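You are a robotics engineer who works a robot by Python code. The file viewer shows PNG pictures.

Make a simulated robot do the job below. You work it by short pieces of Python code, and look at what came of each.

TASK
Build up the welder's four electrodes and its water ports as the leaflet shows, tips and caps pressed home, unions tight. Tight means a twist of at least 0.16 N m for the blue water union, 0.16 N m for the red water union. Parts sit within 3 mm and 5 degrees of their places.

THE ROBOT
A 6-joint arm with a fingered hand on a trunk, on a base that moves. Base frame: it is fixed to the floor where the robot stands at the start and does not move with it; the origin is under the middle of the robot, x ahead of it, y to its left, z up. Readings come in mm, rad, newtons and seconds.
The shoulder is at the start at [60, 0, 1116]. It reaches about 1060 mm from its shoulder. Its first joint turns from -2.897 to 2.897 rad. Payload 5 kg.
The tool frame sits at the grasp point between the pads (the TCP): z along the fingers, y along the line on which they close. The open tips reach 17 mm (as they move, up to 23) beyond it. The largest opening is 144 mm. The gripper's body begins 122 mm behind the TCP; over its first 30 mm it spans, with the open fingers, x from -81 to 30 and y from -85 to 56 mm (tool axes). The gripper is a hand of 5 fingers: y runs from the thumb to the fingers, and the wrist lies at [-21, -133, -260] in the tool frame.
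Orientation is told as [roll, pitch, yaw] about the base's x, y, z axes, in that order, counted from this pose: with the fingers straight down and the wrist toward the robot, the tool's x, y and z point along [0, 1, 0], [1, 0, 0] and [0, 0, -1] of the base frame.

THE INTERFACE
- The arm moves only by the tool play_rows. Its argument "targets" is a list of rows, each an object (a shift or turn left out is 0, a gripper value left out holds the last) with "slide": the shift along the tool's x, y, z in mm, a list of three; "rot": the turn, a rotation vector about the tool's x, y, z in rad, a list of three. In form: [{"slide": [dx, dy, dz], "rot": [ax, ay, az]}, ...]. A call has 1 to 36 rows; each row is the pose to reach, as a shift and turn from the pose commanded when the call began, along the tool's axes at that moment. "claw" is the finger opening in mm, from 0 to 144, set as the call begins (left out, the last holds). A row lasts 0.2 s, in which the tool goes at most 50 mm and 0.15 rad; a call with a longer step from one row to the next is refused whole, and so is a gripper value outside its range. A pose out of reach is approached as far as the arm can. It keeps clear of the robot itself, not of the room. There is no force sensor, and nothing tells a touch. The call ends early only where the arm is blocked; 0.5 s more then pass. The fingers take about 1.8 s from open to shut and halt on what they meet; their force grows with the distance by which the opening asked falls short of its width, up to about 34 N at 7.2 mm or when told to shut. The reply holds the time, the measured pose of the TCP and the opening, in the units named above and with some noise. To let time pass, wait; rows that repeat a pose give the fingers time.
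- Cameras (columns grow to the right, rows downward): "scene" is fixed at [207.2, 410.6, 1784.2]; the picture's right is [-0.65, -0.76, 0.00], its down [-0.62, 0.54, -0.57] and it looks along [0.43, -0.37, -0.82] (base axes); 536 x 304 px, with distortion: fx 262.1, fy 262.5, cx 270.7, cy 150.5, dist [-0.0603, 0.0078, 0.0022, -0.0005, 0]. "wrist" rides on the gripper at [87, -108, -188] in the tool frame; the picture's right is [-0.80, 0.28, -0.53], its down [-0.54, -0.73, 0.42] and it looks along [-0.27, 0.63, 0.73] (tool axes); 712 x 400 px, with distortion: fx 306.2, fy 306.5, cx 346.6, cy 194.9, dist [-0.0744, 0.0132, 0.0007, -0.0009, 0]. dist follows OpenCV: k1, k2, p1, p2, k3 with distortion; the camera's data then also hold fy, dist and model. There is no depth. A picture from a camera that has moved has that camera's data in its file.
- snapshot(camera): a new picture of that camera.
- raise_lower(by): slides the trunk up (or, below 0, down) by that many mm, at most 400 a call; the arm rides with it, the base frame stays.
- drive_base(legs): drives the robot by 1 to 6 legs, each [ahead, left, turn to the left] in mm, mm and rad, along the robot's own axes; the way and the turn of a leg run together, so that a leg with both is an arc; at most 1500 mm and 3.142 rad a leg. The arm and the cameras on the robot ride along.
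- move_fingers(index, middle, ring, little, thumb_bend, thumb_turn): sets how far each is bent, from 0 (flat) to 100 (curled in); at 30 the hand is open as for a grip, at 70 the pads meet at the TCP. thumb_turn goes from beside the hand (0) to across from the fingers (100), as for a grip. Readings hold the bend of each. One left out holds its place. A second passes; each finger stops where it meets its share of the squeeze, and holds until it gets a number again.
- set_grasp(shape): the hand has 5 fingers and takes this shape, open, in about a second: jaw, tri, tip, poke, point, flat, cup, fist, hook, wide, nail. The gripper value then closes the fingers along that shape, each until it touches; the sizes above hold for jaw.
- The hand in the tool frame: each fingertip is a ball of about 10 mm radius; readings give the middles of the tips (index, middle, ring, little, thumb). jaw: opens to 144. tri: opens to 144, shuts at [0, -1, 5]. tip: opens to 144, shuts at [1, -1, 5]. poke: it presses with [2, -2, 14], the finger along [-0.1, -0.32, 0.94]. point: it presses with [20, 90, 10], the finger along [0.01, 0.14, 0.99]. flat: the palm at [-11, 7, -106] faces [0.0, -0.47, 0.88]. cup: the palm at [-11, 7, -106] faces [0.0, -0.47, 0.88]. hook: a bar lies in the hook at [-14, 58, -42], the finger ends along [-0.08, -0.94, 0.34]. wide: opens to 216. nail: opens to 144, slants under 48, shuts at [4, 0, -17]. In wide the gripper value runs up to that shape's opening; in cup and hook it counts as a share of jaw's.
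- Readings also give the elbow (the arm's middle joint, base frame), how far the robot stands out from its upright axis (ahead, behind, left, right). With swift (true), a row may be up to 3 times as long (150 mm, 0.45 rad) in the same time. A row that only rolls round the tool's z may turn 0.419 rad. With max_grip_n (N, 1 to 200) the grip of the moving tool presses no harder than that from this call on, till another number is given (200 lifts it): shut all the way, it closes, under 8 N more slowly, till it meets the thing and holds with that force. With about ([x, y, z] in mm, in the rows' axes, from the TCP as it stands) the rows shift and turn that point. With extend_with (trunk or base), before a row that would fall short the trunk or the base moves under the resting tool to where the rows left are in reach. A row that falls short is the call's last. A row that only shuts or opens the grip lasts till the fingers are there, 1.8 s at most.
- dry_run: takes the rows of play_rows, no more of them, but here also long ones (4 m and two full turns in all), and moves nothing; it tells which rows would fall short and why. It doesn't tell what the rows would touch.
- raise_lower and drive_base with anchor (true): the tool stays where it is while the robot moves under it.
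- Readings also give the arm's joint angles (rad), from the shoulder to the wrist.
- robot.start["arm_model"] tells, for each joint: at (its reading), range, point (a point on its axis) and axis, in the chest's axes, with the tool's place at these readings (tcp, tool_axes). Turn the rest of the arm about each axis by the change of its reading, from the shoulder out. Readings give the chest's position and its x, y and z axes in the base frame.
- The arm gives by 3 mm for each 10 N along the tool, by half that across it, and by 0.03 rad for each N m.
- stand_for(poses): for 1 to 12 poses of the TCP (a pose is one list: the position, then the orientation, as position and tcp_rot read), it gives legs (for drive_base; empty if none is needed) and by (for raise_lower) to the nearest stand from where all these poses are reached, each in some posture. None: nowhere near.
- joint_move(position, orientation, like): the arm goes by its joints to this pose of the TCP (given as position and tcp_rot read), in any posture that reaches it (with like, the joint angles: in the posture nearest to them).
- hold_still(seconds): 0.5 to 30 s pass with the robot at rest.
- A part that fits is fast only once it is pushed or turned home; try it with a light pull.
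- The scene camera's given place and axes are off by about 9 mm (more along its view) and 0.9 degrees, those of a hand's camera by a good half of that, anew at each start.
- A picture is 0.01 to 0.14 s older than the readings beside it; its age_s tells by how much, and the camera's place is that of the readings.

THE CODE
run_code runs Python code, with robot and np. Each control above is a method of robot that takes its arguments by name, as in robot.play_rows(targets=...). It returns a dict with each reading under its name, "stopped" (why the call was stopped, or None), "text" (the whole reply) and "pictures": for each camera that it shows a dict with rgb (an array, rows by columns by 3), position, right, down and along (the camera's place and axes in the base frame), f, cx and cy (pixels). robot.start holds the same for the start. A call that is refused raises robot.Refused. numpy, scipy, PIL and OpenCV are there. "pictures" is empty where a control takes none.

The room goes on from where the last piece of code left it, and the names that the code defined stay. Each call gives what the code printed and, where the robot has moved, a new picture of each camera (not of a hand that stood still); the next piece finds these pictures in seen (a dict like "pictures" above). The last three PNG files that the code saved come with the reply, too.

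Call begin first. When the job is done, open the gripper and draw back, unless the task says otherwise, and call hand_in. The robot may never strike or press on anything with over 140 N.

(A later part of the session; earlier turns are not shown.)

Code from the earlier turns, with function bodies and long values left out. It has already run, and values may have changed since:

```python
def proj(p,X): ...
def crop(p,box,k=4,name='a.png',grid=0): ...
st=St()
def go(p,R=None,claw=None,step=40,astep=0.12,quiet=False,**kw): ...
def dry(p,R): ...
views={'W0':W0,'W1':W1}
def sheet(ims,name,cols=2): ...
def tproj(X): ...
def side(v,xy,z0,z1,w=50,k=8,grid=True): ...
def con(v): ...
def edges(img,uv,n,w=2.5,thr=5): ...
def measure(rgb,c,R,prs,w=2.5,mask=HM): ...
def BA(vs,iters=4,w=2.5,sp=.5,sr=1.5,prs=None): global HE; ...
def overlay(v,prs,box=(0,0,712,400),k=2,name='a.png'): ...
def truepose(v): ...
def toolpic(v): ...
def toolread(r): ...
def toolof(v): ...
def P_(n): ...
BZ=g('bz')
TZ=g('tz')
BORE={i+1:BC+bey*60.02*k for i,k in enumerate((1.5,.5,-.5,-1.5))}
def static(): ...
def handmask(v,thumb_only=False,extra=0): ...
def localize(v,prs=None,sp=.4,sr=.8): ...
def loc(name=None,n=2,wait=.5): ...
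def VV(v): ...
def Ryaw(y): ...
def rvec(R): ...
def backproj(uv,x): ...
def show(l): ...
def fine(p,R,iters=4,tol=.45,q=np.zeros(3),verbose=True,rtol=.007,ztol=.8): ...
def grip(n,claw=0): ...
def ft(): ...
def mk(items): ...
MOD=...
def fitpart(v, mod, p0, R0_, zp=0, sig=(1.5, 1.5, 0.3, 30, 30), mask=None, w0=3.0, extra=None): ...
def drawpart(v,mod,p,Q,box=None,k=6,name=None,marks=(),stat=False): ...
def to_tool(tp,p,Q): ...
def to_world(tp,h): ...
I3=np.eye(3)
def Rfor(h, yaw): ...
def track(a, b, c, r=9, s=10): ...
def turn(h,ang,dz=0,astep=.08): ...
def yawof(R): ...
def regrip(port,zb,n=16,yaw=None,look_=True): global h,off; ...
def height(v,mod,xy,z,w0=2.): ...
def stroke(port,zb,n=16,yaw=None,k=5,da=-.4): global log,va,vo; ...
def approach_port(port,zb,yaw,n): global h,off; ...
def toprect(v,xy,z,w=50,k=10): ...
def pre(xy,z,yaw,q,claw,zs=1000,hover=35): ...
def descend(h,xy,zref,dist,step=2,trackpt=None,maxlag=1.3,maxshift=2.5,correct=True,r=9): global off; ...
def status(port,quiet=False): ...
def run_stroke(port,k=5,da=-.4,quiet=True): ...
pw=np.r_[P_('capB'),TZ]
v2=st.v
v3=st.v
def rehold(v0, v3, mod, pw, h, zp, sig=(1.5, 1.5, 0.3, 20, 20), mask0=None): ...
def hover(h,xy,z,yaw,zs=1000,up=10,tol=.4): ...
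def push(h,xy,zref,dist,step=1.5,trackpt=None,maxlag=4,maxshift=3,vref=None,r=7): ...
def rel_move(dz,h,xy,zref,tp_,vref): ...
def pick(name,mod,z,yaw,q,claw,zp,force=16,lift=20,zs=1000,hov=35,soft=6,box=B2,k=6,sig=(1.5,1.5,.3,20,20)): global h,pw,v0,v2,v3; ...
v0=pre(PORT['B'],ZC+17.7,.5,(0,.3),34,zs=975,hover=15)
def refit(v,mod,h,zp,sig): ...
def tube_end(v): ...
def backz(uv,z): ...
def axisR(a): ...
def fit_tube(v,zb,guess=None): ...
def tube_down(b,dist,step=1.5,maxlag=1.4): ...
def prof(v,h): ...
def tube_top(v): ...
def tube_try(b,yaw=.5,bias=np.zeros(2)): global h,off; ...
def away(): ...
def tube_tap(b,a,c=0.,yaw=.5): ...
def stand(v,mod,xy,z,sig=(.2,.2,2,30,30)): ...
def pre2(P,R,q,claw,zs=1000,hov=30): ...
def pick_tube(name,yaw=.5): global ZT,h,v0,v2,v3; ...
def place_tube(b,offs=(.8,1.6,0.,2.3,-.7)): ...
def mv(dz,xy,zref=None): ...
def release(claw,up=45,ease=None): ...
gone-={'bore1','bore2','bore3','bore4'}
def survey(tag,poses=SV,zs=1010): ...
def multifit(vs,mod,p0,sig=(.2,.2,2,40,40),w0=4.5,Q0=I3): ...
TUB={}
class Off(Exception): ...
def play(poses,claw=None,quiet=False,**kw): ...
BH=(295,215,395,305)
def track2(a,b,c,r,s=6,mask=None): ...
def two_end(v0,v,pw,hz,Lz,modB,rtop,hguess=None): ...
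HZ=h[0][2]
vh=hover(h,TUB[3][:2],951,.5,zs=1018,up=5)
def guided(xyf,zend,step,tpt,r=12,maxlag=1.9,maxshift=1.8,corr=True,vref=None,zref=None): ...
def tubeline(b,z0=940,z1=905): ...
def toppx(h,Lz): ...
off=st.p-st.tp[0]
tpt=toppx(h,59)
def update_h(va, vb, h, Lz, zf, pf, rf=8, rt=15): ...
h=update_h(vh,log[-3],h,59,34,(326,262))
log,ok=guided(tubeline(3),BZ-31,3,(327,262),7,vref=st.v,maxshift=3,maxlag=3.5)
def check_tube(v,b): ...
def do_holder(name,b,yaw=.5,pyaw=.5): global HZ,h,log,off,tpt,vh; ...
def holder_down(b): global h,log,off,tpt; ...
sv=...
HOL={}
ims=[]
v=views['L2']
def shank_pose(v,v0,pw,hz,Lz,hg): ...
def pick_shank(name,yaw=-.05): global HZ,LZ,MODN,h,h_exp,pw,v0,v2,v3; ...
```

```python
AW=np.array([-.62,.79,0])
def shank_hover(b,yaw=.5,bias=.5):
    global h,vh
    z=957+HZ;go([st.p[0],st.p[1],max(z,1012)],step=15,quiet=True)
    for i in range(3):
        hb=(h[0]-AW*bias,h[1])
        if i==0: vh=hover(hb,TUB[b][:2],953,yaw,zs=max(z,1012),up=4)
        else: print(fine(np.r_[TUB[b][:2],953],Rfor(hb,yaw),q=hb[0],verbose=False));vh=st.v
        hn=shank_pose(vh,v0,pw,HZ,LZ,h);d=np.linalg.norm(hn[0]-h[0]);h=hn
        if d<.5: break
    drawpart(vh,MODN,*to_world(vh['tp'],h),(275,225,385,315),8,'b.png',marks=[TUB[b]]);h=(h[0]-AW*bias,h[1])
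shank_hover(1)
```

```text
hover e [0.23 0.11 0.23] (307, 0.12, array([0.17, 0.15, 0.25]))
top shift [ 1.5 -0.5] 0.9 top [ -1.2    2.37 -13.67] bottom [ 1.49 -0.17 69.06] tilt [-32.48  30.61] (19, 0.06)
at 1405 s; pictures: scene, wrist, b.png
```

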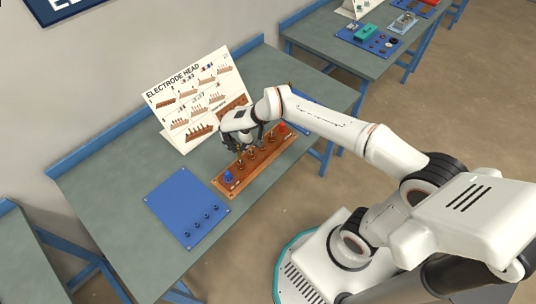

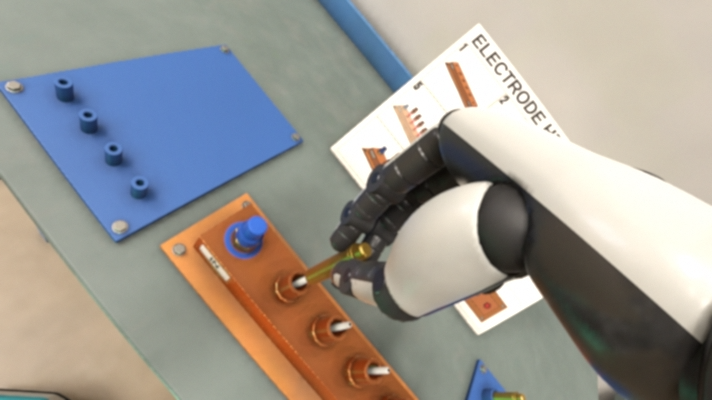

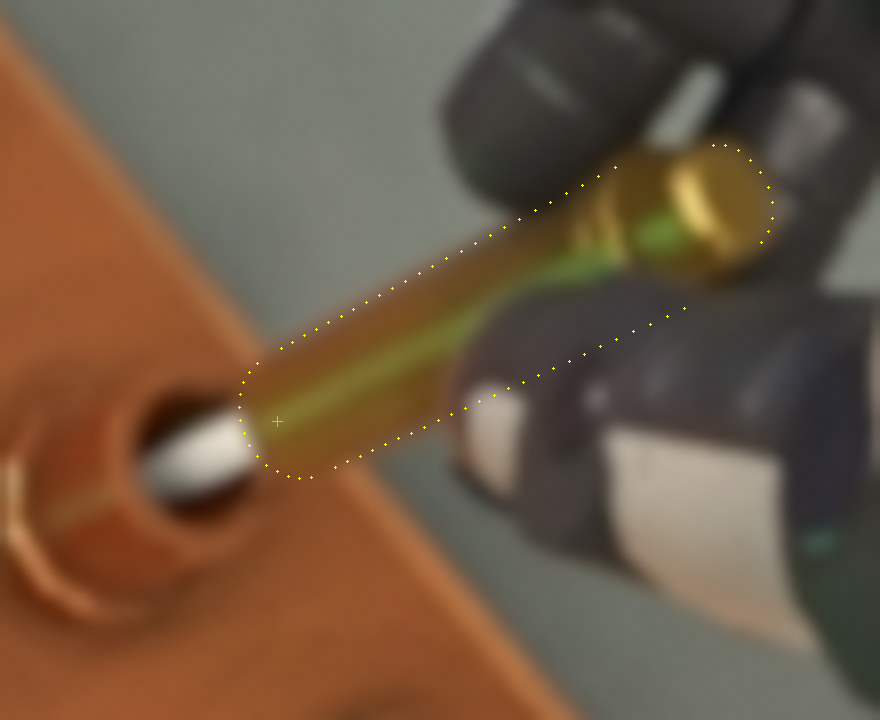

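```python
def shline(b): return lambda z:HOL[b][:2]+(TUB[b][:2]-HOL[b][:2])*np.clip((z-930)/12,0,1)
def shank_down(b):
    global off,tpt,log
    off=st.p-st.tp[0];tpt=toppx(h,LZ-2)
    log,ok=guided(shline(b),942,1.8,tpt,9,vref=vh,maxshift=1.8)
    if ok: log,ok=guided(shline(b),929,6.5,tpt,9,vref=vh,maxshift=2)
    if ok: log,ok=guided(shline(b),919,1.7,tpt,9,vref=vh,maxshift=2.2)
    if ok: log,ok=guided(shline(b),890,3,tpt,9,vref=vh,maxshift=3,maxlag=2.3)
    z=to_world(st.tp,h)[0][2];print('end z',z);crop(st.v,(280,215,390,315),7,'a.png');return z
shank_down(1)
```

```text
z 60.4 e [0.1  0.52] lag -0.14 shift (array([ 0.  , -0.17]), 1.0)
 z 59.4 e [-0.24  0.22] lag 0.57 shift (array([ 0.  , -0.17]), 0.99)
 z 57.0 e [-0.1   0.08] lag 0.05 shift (array([ 0.  , -0.17]), 0.99)
 z 55.4 e [-0.33 -0.13] lag 0.18 shift (array([ 0.  , -0.17]), 1.0)
 z 53.5 e [-0.52 -0.33] lag 0.09 shift (array([ 0.  , -0.17]), 1.0)
 z 51.6 e [-0.58 -0.46] lag 0.03 shift (array([-0.33, -0.5 ]), 0.99)
 z 45.1 e [-0.02 -0.21] lag -0.02 shift (array([-0.33, -0.5 ]), 0.99)
 z 39.6 e [-0.33 -0.38] lag 0.95 shift (array([-0.33, -0.5 ]), 0.99)
 z 37.3 e [-0.36 -0.48] lag 0.40 shift (array([-0.33, -0.5 ]), 0.98)
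 z 36.0 e [0.7 0.4] lag 0.80 shift (array([ 0. , -0.5]), 0.99)
 z 34.2 e [ 0.31 -0.15] lag 0.69 shift (array([ 0. , -0.5]), 0.99)
 z 32.0 e [ 0.34 -0.27] lag 0.15 shift (array([ 0. , -0.5]), 0.99)
 z 31.2 e [ 0.04 -0.45] lag 1.11 shift (array([ 0. , -0.5]), 0.99)
 z 29.0 e [-0.69 -0.04] lag 0.44 shift (array([ 0. , -0.5]), 0.99)
 z 25.9 e [ 0.42 -0.45] lag 0.34 shift (array([ 0.17, -0.5 ]), 0.99)
 z 22.3 e [ 0.34 -0.69] lag -0.29 shift (array([ 0.17, -0.5 ]), 0.99)
 z 19.7 e [-0.12  0.28] lag 0.13 shift (array([ 0. , -0.5]), 0.99)
 z 16.9 e [0.47 0.71] lag 0.28 shift (array([ 0.  , -0.67]), 0.99)
 z 13.7 e [0.12 0.26] lag 0.09 shift (array([ 0. , -0.5]), 0.99)
 z 11.0 e [0.03 0.06] lag 0.38 shift (array([ 0. , -0.5]), 0.99)
 z 10.5 e [ 0.29 -0.08] lag 2.93 shift (array([ 0.5 , -0.67]), 0.99)
end z 900.9330696713806
at 1428 s; pictures: scene, wrist, a.png
```

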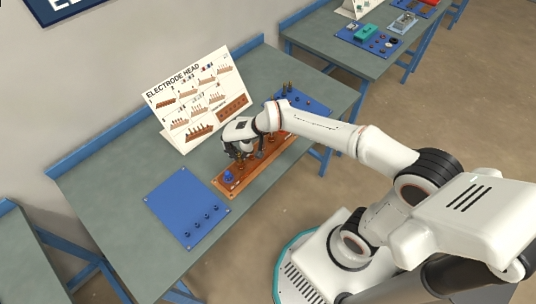

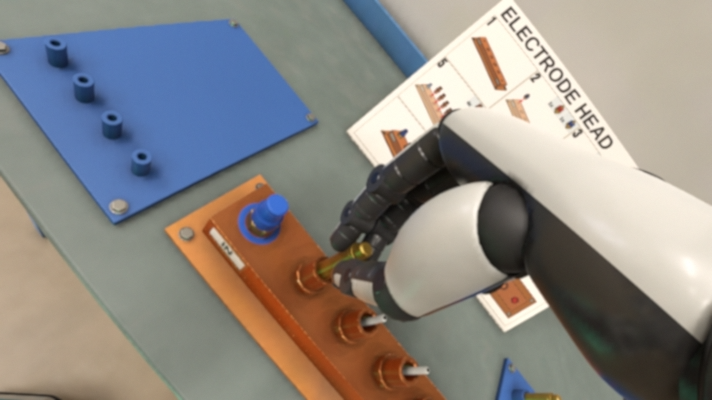

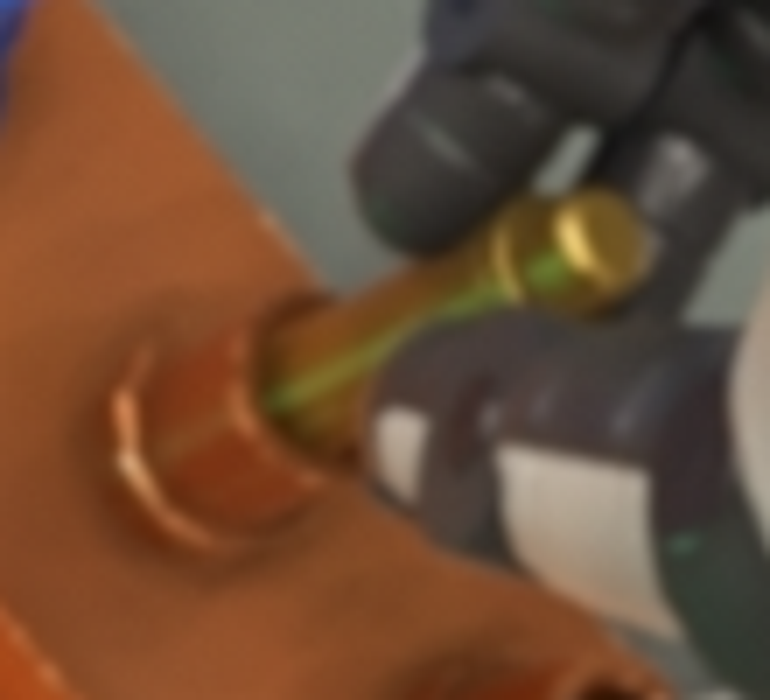

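```python
release(29,up=45)
pick_shank('s1');shank_hover(2)
```

```text
pre e [0.41 0.17 0.59] (78, 0.11, array([0.11, 0.2 , 0.27])) w 31.0 idx [12.8, 24.7, 5.2] mid [-13.3, 25.1, 5.0] th [0.2, -25.7, 3.8]
expected [ 0.21  1.67 48.08] [-0.58  1.13] w 5.8 idx [11.7, 12.0, 7.2] mid [-12.9, 12.1, 5.3] th [0.3, -14.8, 3.7]
w 6.0 idx [13.4, 10.9, 5.0] mid [-12.9, 12.1, 5.3] th [-0.9, -14.5, 4.3]
top shift [ 1.83 -1.33] 0.87 top [ -0.92   3.52 -14.72] bottom [ 0.3   0.86 48.05] tilt [-19.46  42.31] (23, 0.13)
hover e [-0.11 -0.23  0.66] (311, 0.24, array([0.19, 0.17, 0.27]))
top shift [-2.33 -2.17] 0.82 top [  2.63   2.14 -14.72] bottom [ 0.68 -2.16 47.93] tilt [31.07 68.35] (21, 0.19)
[0.05 0.17 0.42]
top shift [-2.  -1.5] 0.83 top [  2.21   1.8  -14.72] bottom [ 1.55 -1.95 47.96] tilt [10.45 59.69] (19, 0.07)
[-0.33 -0.11 -0.13]
top shift [-2.17 -1.5 ] 0.83 top [  2.34   1.72 -14.72] bottom [ 1.67 -1.83 47.97] tilt [10.58 56.46] (23, 0.12)
at 1459 s; pictures: scene, wrist, a.png, b.png
```

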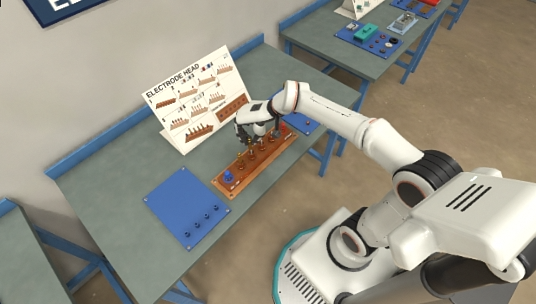

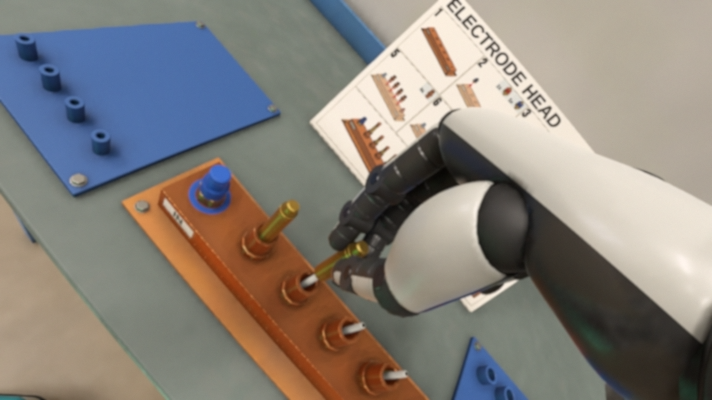

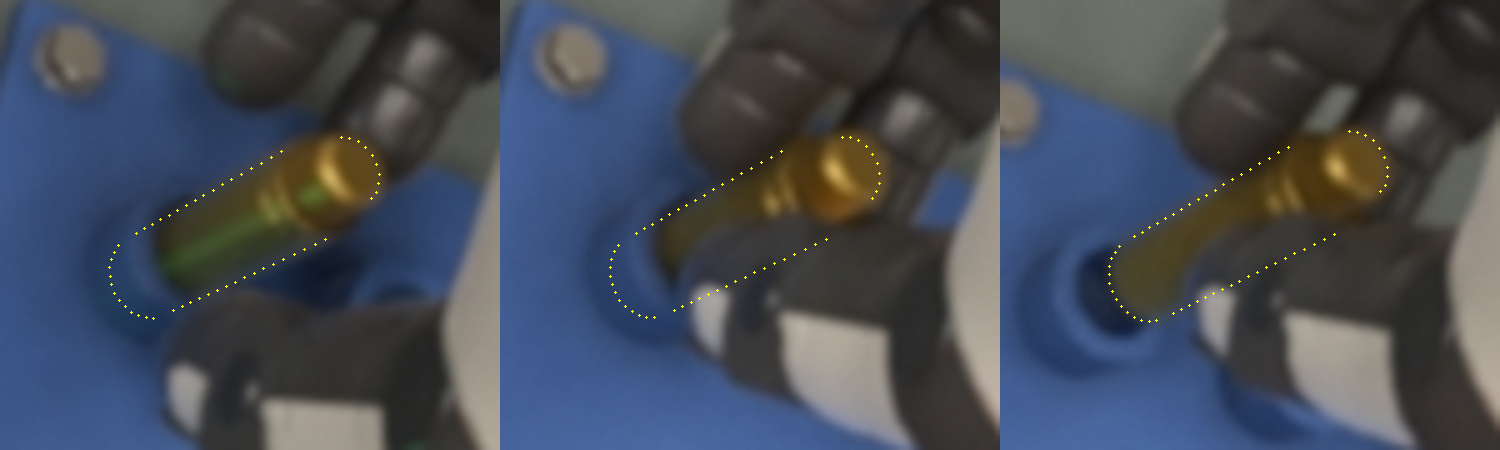

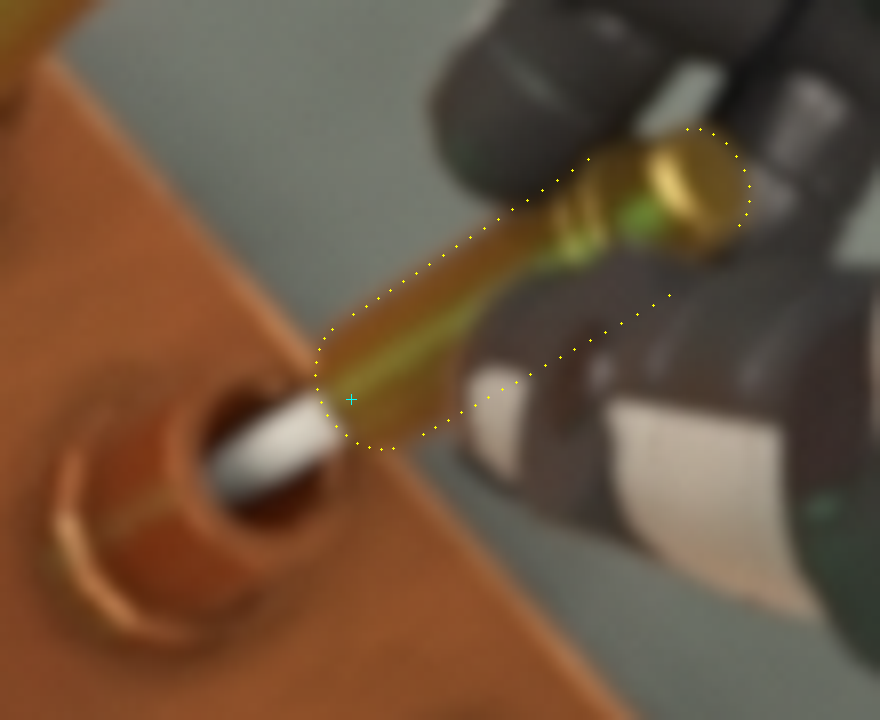

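```python
print(ft());shank_down(2)
```

```text
w 2.1 idx [13.3, 11.0, 5.7] mid [-12.9, 9.9, 4.6] th [0.0, -13.3, 3.9]
 z 60.9 e [-0.44  0.26] lag -0.04 shift (array([0., 0.]), 1.0)
 z 59.1 e [0.06 0.63] lag -0.08 shift (array([0., 0.]), 1.0)
 z 57.2 e [-0.19  0.09] lag -0.16 shift (array([0., 0.]), 1.0)
 z 54.8 e [0.31 0.18] lag -0.71 shift (array([0., 0.]), 1.0)
 z 54.1 e [ 0.03 -0.39] lag 0.33 shift (array([0.67, 0.17]), 0.99)
 z 51.4 e [0.21 0.07] lag -0.56 shift (array([0.67, 0.  ]), 0.99)
 z 51.5 e [0.1  0.03] lag -0.08 shift (array([0.67, 0.17]), 0.99)
 z 45.0 e [-0.59  0.03] lag -0.14 shift (array([0.67, 0.17]), 0.98)
 z 37.7 e [0.45 0.54] lag -0.87 shift (array([0.83, 0.  ]), 0.98)
 z 36.2 e [0.59 0.6 ] lag -0.70 shift (array([ 0.83, -0.17]), 0.98)
 z 35.2 e [-0.23  0.83] lag 0.04 shift (array([ 0.83, -0.17]), 0.99)
 z 32.9 e [-0.17  0.48] lag -0.59 shift (array([ 1.17, -1.17]), 0.98)
 z 31.0 e [-0.28  0.06] lag -0.80 shift (array([ 1.17, -1.  ]), 0.99)
 z 29.6 e [-0.05 -0.1 ] lag -0.51 shift (array([ 1.33, -1.  ]), 0.98)
 z 28.5 e [-0.09 -0.21] lag -0.12 shift (array([ 1.33, -0.33]), 0.98)
 z 25.1 e [-0.08 -0.51] lag -0.48 shift (array([ 1.5 , -0.17]), 0.97)
 z 21.4 e [-0.16  0.38] lag -1.20 shift (array([ 1.  , -0.17]), 0.97)
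 z 19.1 e [0.18 0.64] lag -0.50 shift (array([ 1.  , -0.33]), 0.97)
 z 15.8 e [0.09 0.57] lag -0.79 shift (array([ 1.  , -0.17]), 0.98)
 z 14.5 e [-0.51 -0.18] lag 0.93 shift (array([ 1.33, -0.17]), 0.97)
 z 13.6 e [0.07 0.28] lag 2.98 shift (array([ 1.5 , -0.67]), 0.97)
end z 903.9858805775289
at 1483 s; pictures: scene, wrist, a.png
```

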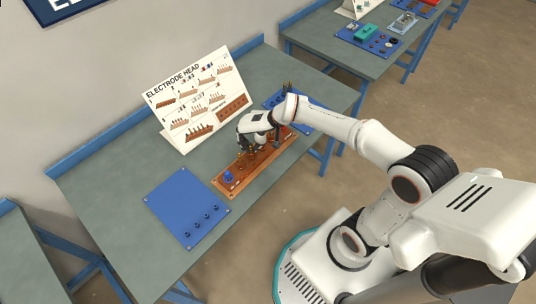

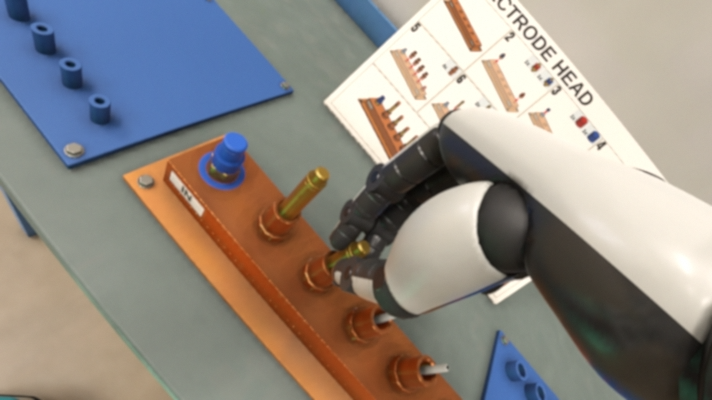

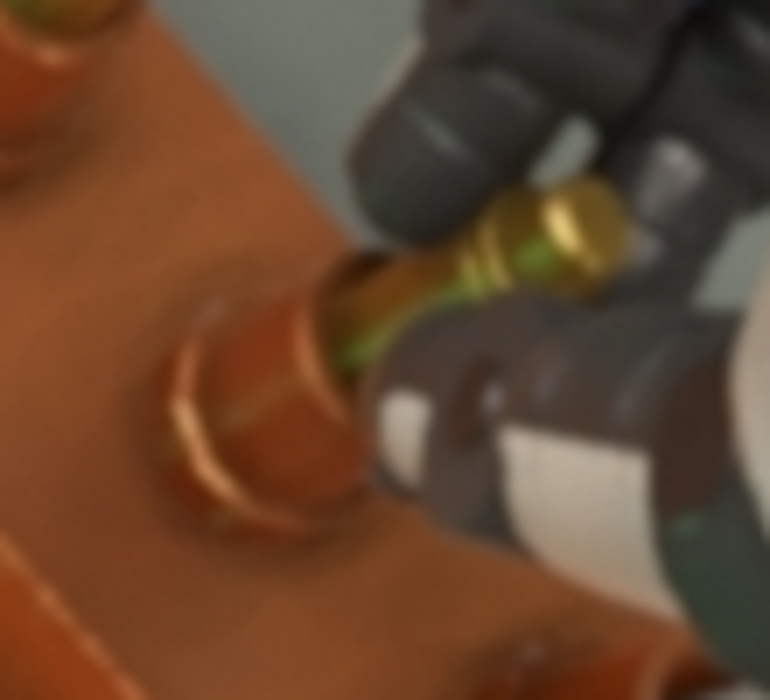

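```python
release(29,up=60)
SV2=[([720,20,1025],[0,0,1.0]),([690,-20,1025],[0,0,.3]),([670,40,1025],[0,0,-.5]),([680,-50,1025],[.1,-.2,.4])]
sv=survey('X',SV2,zs=1030)
MOD['ssT']=mk([('y',30,52,7.52),('c',62.8,5.15,'far'),('y',55,61,5.2)]);MOD['slT']=mk([('y',30,72,7.52),('c',82.8,5.15,'far'),('y',75,81,5.2)])
SH={}
def survey_shanks(bs):
    ims=[]
    for b in bs:
        m,Lz=('slT',82.8) if b in(1,4) else('ssT',62.8)
        p,Q,f=multifit(sv,m,np.r_[HOL[b][:2],902.],sig=(.3,.3,3,15,15),w0=3.);SH[b]=(p+Q[:,2]*Lz,Q[:,2]);print(b,'bottom',p-np.r_[BORE[b],0],'top',SH[b][0]-np.r_[BORE[b],0],'tilt',Q[:2,2]*1000,f)
        ims.append(side(VV(sv[-1]),BORE[b],885,1005,44,7))
    sheet(ims,'a.png',4)
survey_shanks((1,2))
```

```text
1 bottom [  0.17  -0.08 901.83] top [  0.8   -0.37 984.63] tilt [ 7.68 -3.51] (91, 0.25)
2 bottom [ -0.28  -0.24 901.49] top [  0.33   0.27 964.28] tilt [9.7  8.03] (56, 0.31)
at 1498 s; pictures: scene, wrist, a.png
```

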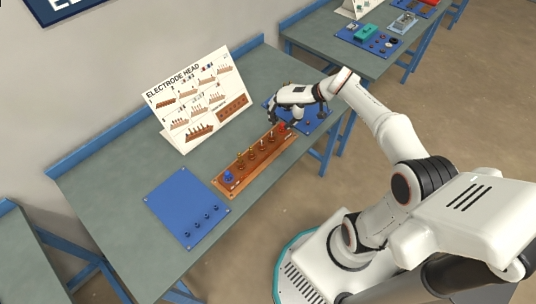

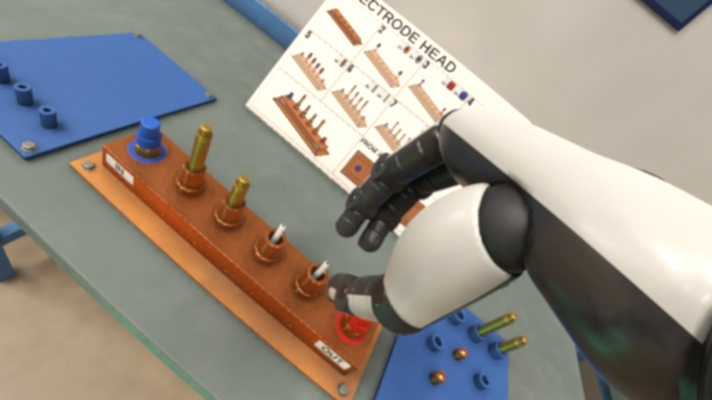

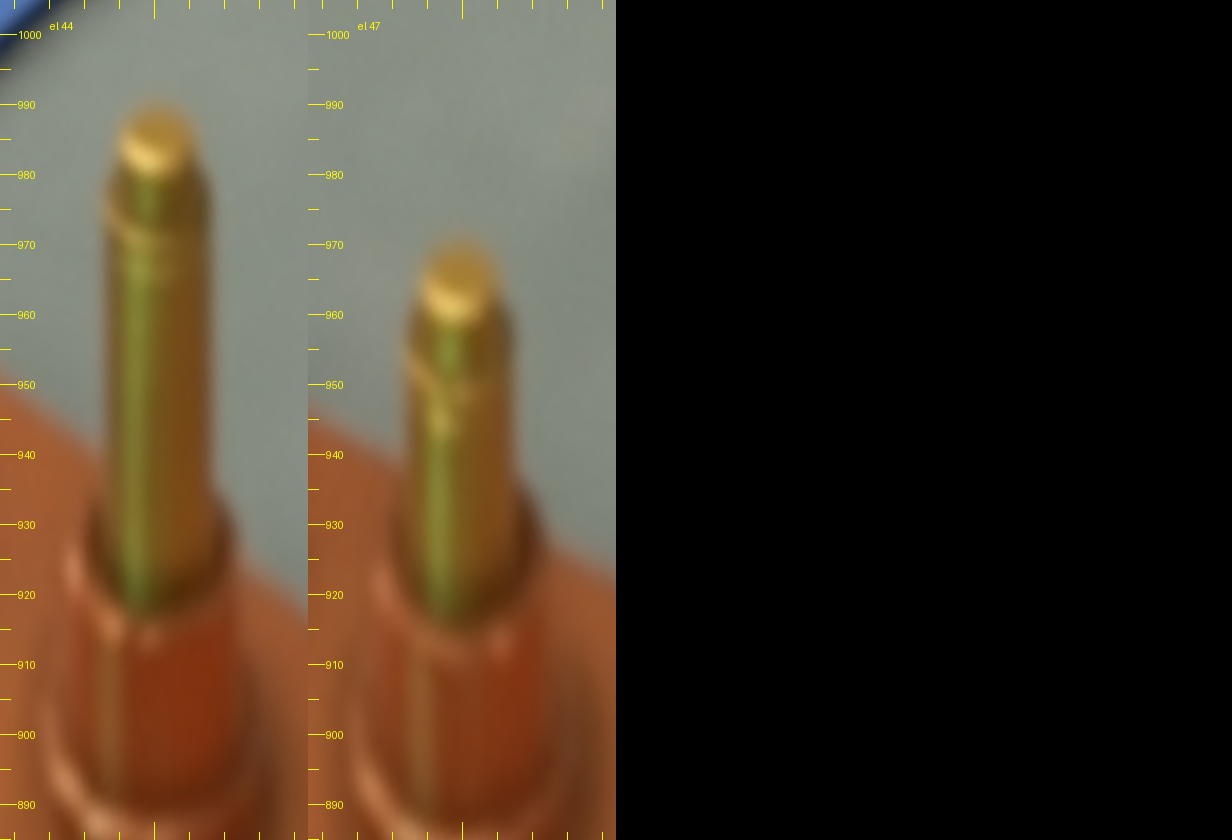

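```python
def shank_hover(b,yaw=.5,bias=.5,zh=957):
    global h,vh
    z=964+HZ;go([st.p[0],st.p[1],max(z,1015)],step=12,quiet=True)
    for i in range(3):
        hb=(h[0]-AW*bias,h[1])
        if i==0: vh=hover(hb,TUB[b][:2],zh,yaw,zs=max(z,1015),up=4)
        else: print(fine(np.r_[TUB[b][:2],zh],Rfor(hb,yaw),q=hb[0],verbose=False));vh=st.v
        hn=shank_pose(vh,v0,pw,HZ,LZ,h);d=np.linalg.norm(hn[0]-h[0]);h=hn
        if d<.5: break
    drawpart(vh,MODN,*to_world(vh['tp'],h),(275,225,385,315),8,'b.png',marks=[TUB[b]]);h=(h[0]-AW*bias,h[1]);print(ft())
pick_shank('s4',yaw=0.05);shank_hover(3)
```

```text
pre e [-0.26 -0.21 -0.54] (127, 0.14, array([0.12, 0.09, 0.2 ])) w 30.3 idx [11.7, 25.6, 5.8] mid [-13.3, 25.1, 5.8] th [0.2, -25.8, 4.0]
expected [-0.34  0.89 49.11] [1.77 0.16] w 6.8 idx [12.6, 10.6, 6.3] mid [-13.3, 11.3, 3.8] th [-0.4, -15.2, 4.4]
w 6.2 idx [12.6, 10.6, 6.3] mid [-13.3, 11.3, 3.8] th [0.8, -14.8, 3.8]
top shift [ 0.17 -1.  ] 0.94 top [  0.04   1.71 -13.69] bottom [-1.   -0.51 49.07] tilt [16.44 35.19] (22, 0.24)
hover e [0.23 0.18 0.25] (363, 0.14, array([0.14, 0.17, 0.18]))
top shift [ 0.33 -1.5 ] 0.89 top [  0.03   2.17 -13.69] bottom [ 0.04  0.87 49.12] tilt [-0.16 20.68] (22, 0.15)
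[-0.08 -0.06  0.26]
top shift [ 0.33 -1.33] 0.88 top [ -0.01   2.04 -13.69] bottom [ 0.09  0.9  49.12] tilt [-1.64 18.14] (20, 0.15)
w 5.7 idx [13.2, 10.3, 5.4] mid [-13.3, 11.3, 3.8] th [0.8, -15.4, 3.7]
at 1523 s; pictures: scene, wrist, a.png, b.png
```

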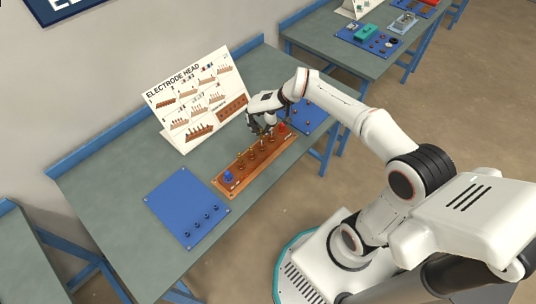

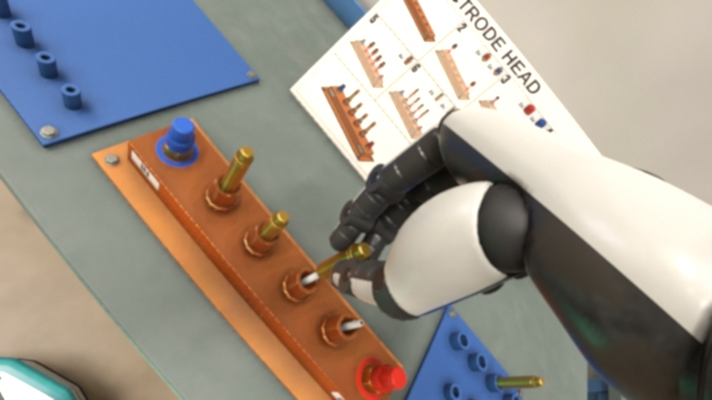

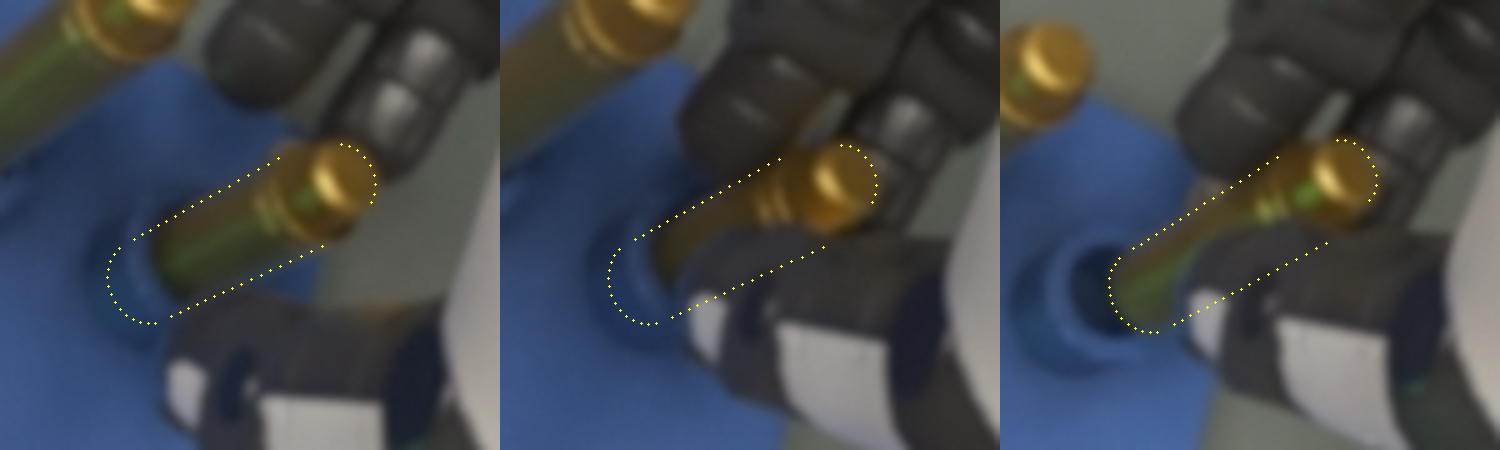

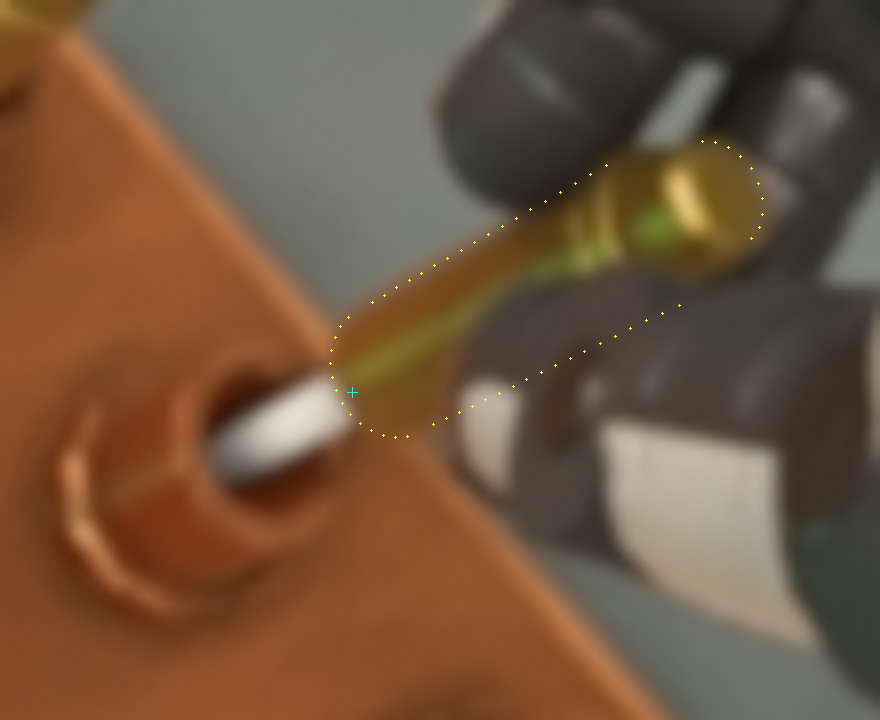

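```python
z=shank_down(3);crop(st.v,(280,215,390,315),5,'c.png')
if z<903:
    release(29,up=45);pick_shank('s3',yaw=-.05);shank_hover(4)
```

```text
z 64.5 e [ 0.05 -0.1 ] lag -0.06 shift (array([0., 0.]), 1.0)
 z 62.6 e [0.67 0.08] lag -0.12 shift (array([0.17, 0.  ]), 0.99)
 z 61.2 e [0.21 1.11] lag 0.29 shift (array([0.17, 0.  ]), 0.99)
 z 59.4 e [ 0.2  -0.71] lag 0.26 shift (array([0.33, 0.  ]), 0.99)
 z 57.6 e [0.07 0.18] lag 0.21 shift (array([ 0.67, -0.67]), 0.97)
 z 55.6 e [ 0.1  -0.33] lag 0.02 shift (array([ 0.67, -0.67]), 0.97)
 z 54.0 e [0.68 0.09] lag 0.26 shift (array([ 0.67, -0.67]), 0.97)
 z 52.4 e [-0.45  0.27] lag 0.41 shift (array([ 0.67, -0.67]), 0.97)
 z 52.4 e [-0.45  0.25] lag 0.76 shift (array([ 1.  , -0.33]), 0.98)
 z 45.2 e [0.97 1.06] lag 0.06 shift (array([ 1.  , -0.33]), 0.98)
 z 39.0 e [ 0.07 -0.75] lag 0.44 shift (array([ 1.  , -0.33]), 0.99)
 z 37.2 e [-0.07  0.1 ] lag 0.33 shift (array([ 1.  , -0.33]), 0.98)
 z 35.4 e [-0.23  0.72] lag 0.22 shift (array([ 0.33, -0.33]), 0.98)
 z 34.5 e [-0.14  0.14] lag 1.04 shift (array([ 0.33, -0.33]), 0.99)
 z 32.5 e [-0.16  0.49] lag 0.69 shift (array([ 0.  , -0.17]), 0.98)
 z 30.6 e [-0.08  0.19] lag 0.44 shift (array([ 0.17, -0.17]), 0.98)
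 z 28.5 e [ 0.1  -0.26] lag -0.09 shift (array([ 0.17, -0.17]), 0.98)
 z 26.4 e [-0.31  0.07] lag 0.76 shift (array([ 0.17, -0.17]), 0.98)
 z 23.3 e [-0.17 -0.11] lag 0.69 shift (array([0.17, 0.  ]), 0.99)
 z 20.6 e [-0.57 -0.06] lag 0.96 shift (array([0., 0.]), 0.98)
 z 17.3 e [ 0.11 -0.33] lag 0.66 shift (array([ 0.33, -0.17]), 0.97)
 z 14.3 e [-0.41 -0.4 ] lag 0.65 shift (array([0.17, 0.  ]), 0.98)
 z 11.0 e [-0.27  0.18] lag 0.35 shift (array([ 0.  , -0.17]), 0.98)
 z 10.6 e [-0.06  0.04] lag 3.01 shift (array([0.5, 0. ]), 0.97)
end z 901.0142296138469
pre e [ 0.4   0.09 -0.27] (106, 0.15, array([0.13, 0.11, 0.24])) w 31.2 idx [11.6, 25.1, 4.7] mid [-12.0, 25.2, 5.1] th [-0.5, -26.3, 3.9]
expected [ 0.23  1.64 68.77] [-1.99 -0.68] w 7.6 idx [11.7, 14.1, 6.3] mid [-12.8, 9.7, 4.9] th [-0.6, -13.5, 2.7]
w 7.2 idx [11.6, 12.8, 4.7] mid [-12.4, 10.2, 5.6] th [0.0, -13.3, 4.1]
top shift [-0.5  -1.67] 0.95 top [  1.03   2.5  -14.03] bottom [ 2.04  0.44 68.75] tilt [-12.17  24.83] (24, 0.26)
hover e [ 0.04  0.39 -0.63] (387, 0.11, array([0.14, 0.16, 0.16]))
top shift [ 0.67 -2.17] 0.87 top [  0.21   3.44 -14.03] bottom [ 1.05 -0.06 68.75] tilt [-10.15  42.3 ] (28, 0.09)
[-0.3  -0.45  0.32]
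top shift [-0.17 -1.67] 0.87 top [  0.76   2.66 -14.03] bottom [ 2.09 -0.13 68.73] tilt [-16.03  33.67] (22, 0.09)
[0.42 0.55 1.03]
top shift [-0.33 -1.67] 0.87 top [  0.9    2.58 -14.03] bottom [ 1.2   1.26 68.78] tilt [-3.63 16.01] (24, 0.08)
w 5.7 idx [11.6, 12.8, 4.7] mid [-12.5, 8.7, 4.5] th [-1.0, -13.9, 4.1]
at 1585 s; pictures: scene, wrist, c.png, a.png, b.png
```

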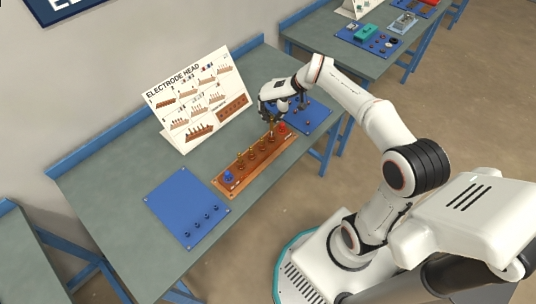

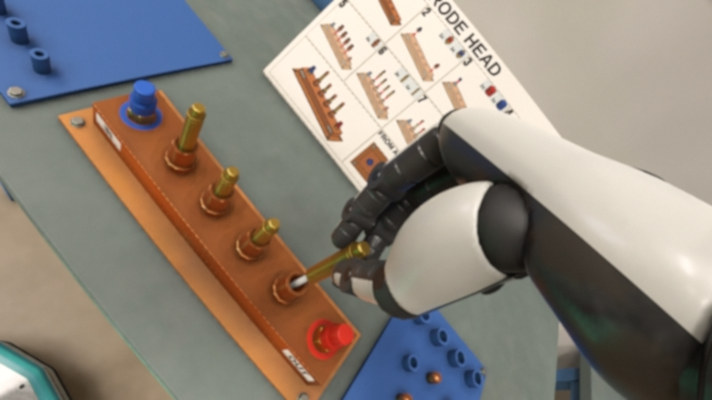

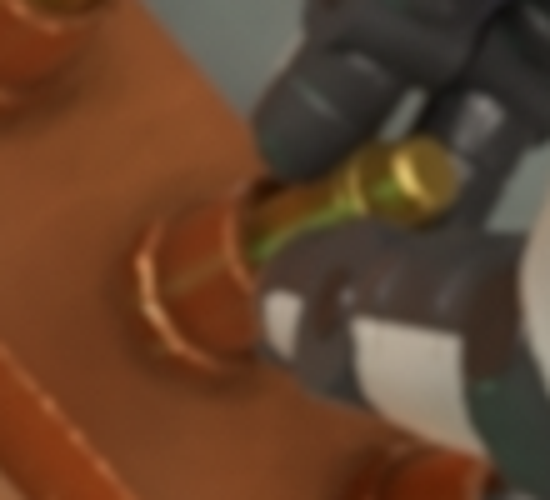

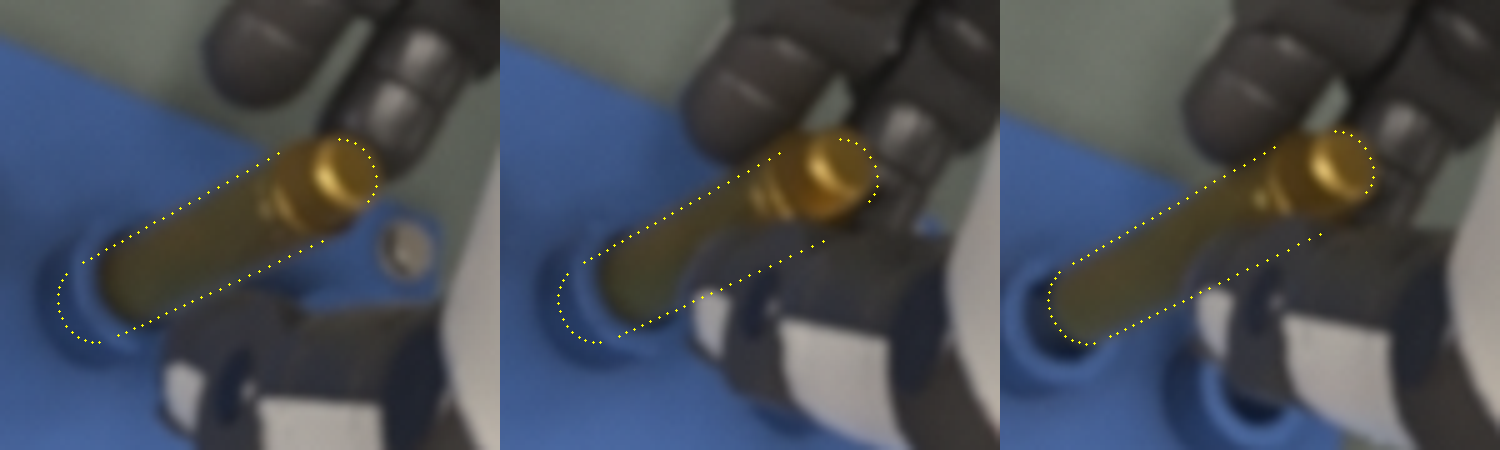

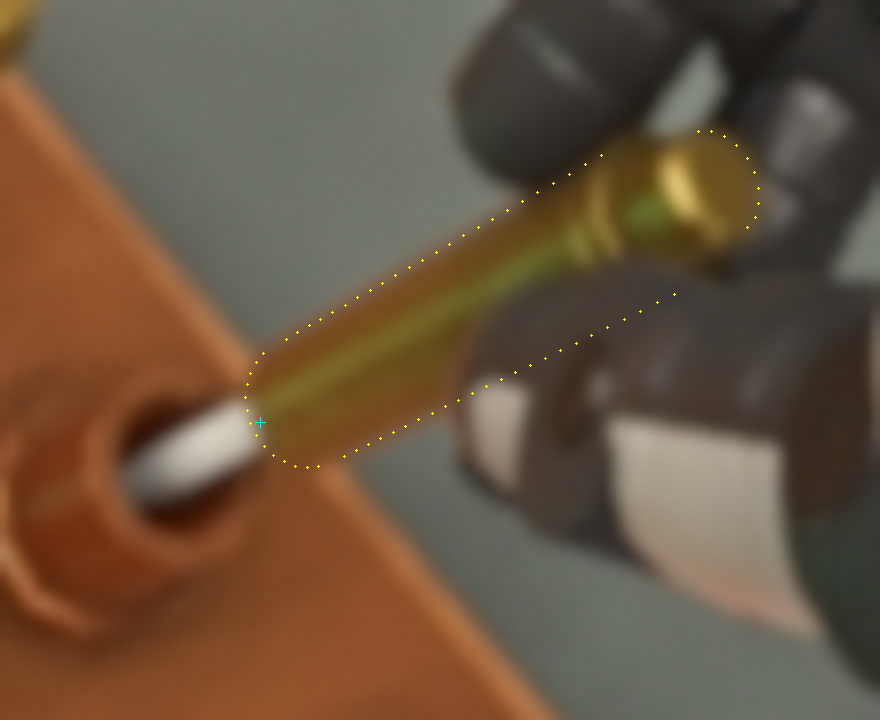

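```python
hs=[]
for dz in(12,-6):
    go(st.p+[0,0,dz],quiet=True,step=6);loc(n=3);hs.append(shank_pose(st.v,v0,pw,HZ,LZ,h))
h=(np.mean([x[0] for x in hs],0)-AW*.5,hs[-1][1]);print(h[0])
print(fine(np.r_[TUB[4][:2],954],Rfor(h,.5),q=h[0],verbose=False));vh=st.v;shank_pose(vh,v0,pw,HZ,LZ,h)
z=shank_down(4)
```

```text
top shift [-0.33 -1.33] 0.86 top [  0.82   2.33 -14.03] bottom [ 1.34  1.4  68.78] tilt [-6.31 11.25] (26, 0.14)
top shift [-0.17 -1.  ] 0.88 top [  0.61   2.16 -14.03] bottom [ 2.79 -0.97 68.7 ] tilt [-26.38  37.69] (24, 0.07)
[ 2.38 -0.18 68.74]
[ 0.19 -0.03 -0.11]
top shift [-0.17 -1.  ] 0.87 top [  0.61   2.16 -14.03] bottom [ 2.71 -1.23 68.7 ] tilt [-25.44  40.91] (26, 0.07)
 z 61.8 e [0.47 0.11] lag -0.09 shift (array([0., 0.]), 1.0)
 z 59.8 e [-0.22  0.03] lag -0.36 shift (array([0., 0.]), 1.0)
 z 57.7 e [-0.29  0.43] lag -0.66 shift (array([0., 0.]), 1.0)
 z 55.7 e [0.45 0.52] lag -0.84 shift (array([-0.5 ,  0.17]), 0.99)
 z 53.7 e [-0.29  0.63] lag -1.06 shift (array([-0.5 ,  0.33]), 0.99)
 z 52.8 e [-0.35 -0.66] lag -0.13 shift (array([-0.5 ,  0.33]), 0.99)
 z 50.9 e [-0.36  0.18] lag -0.67 shift (array([-0.5 ,  0.33]), 0.99)
 z 45.0 e [-0.22  0.24] lag -0.15 shift (array([-0.5 ,  0.17]), 0.99)
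 z 37.6 e [-0.11  0.02] lag -1.04 shift (array([-0.5 ,  0.17]), 0.99)
 z 36.0 e [-0.15  0.37] lag -0.94 shift (array([-0.5,  0. ]), 0.99)
 z 34.0 e [-0.13 -0.03] lag -1.19 shift (array([-0.33,  0.33]), 0.99)
 z 33.0 e [-0.17  0.76] lag -0.47 shift (array([-0.5 ,  0.17]), 0.99)
 z 31.2 e [-0.18  0.22] lag -0.63 shift (array([-0.5 ,  0.17]), 0.99)
 z 30.1 e [-0.05 -0.44] lag -0.00 shift (array([-0.33,  0.33]), 0.99)
 z 29.0 e [0.   0.36] lag 0.41 shift (array([-0.5 ,  0.17]), 0.99)
 z 25.6 e [0.06 0.08] lag -0.01 shift (array([-0.33,  0.17]), 0.99)
 z 21.9 e [0.12 0.28] lag -0.72 shift (array([-0.33,  0.  ]), 0.99)
 z 18.9 e [ 0.14 -0.34] lag -0.68 shift (array([-0.17,  0.17]), 0.98)
 z 15.5 e [-0.46  0.64] lag -1.09 shift (array([-0.83,  0.33]), 0.98)
 z 13.2 e [-0.51 -0.25] lag -0.37 shift (array([-1.  ,  0.33]), 0.99)
 z 11.6 e [-0.04 -0.1 ] lag 0.94 shift (array([-0.33,  0.  ]), 0.99)
 z 10.9 e [ 0.69 -0.88] lag 3.32 shift (array([ 0.5 , -0.33]), 0.98)
end z 901.3294823218074
at 1614 s; pictures: scene, wrist, a.png
```

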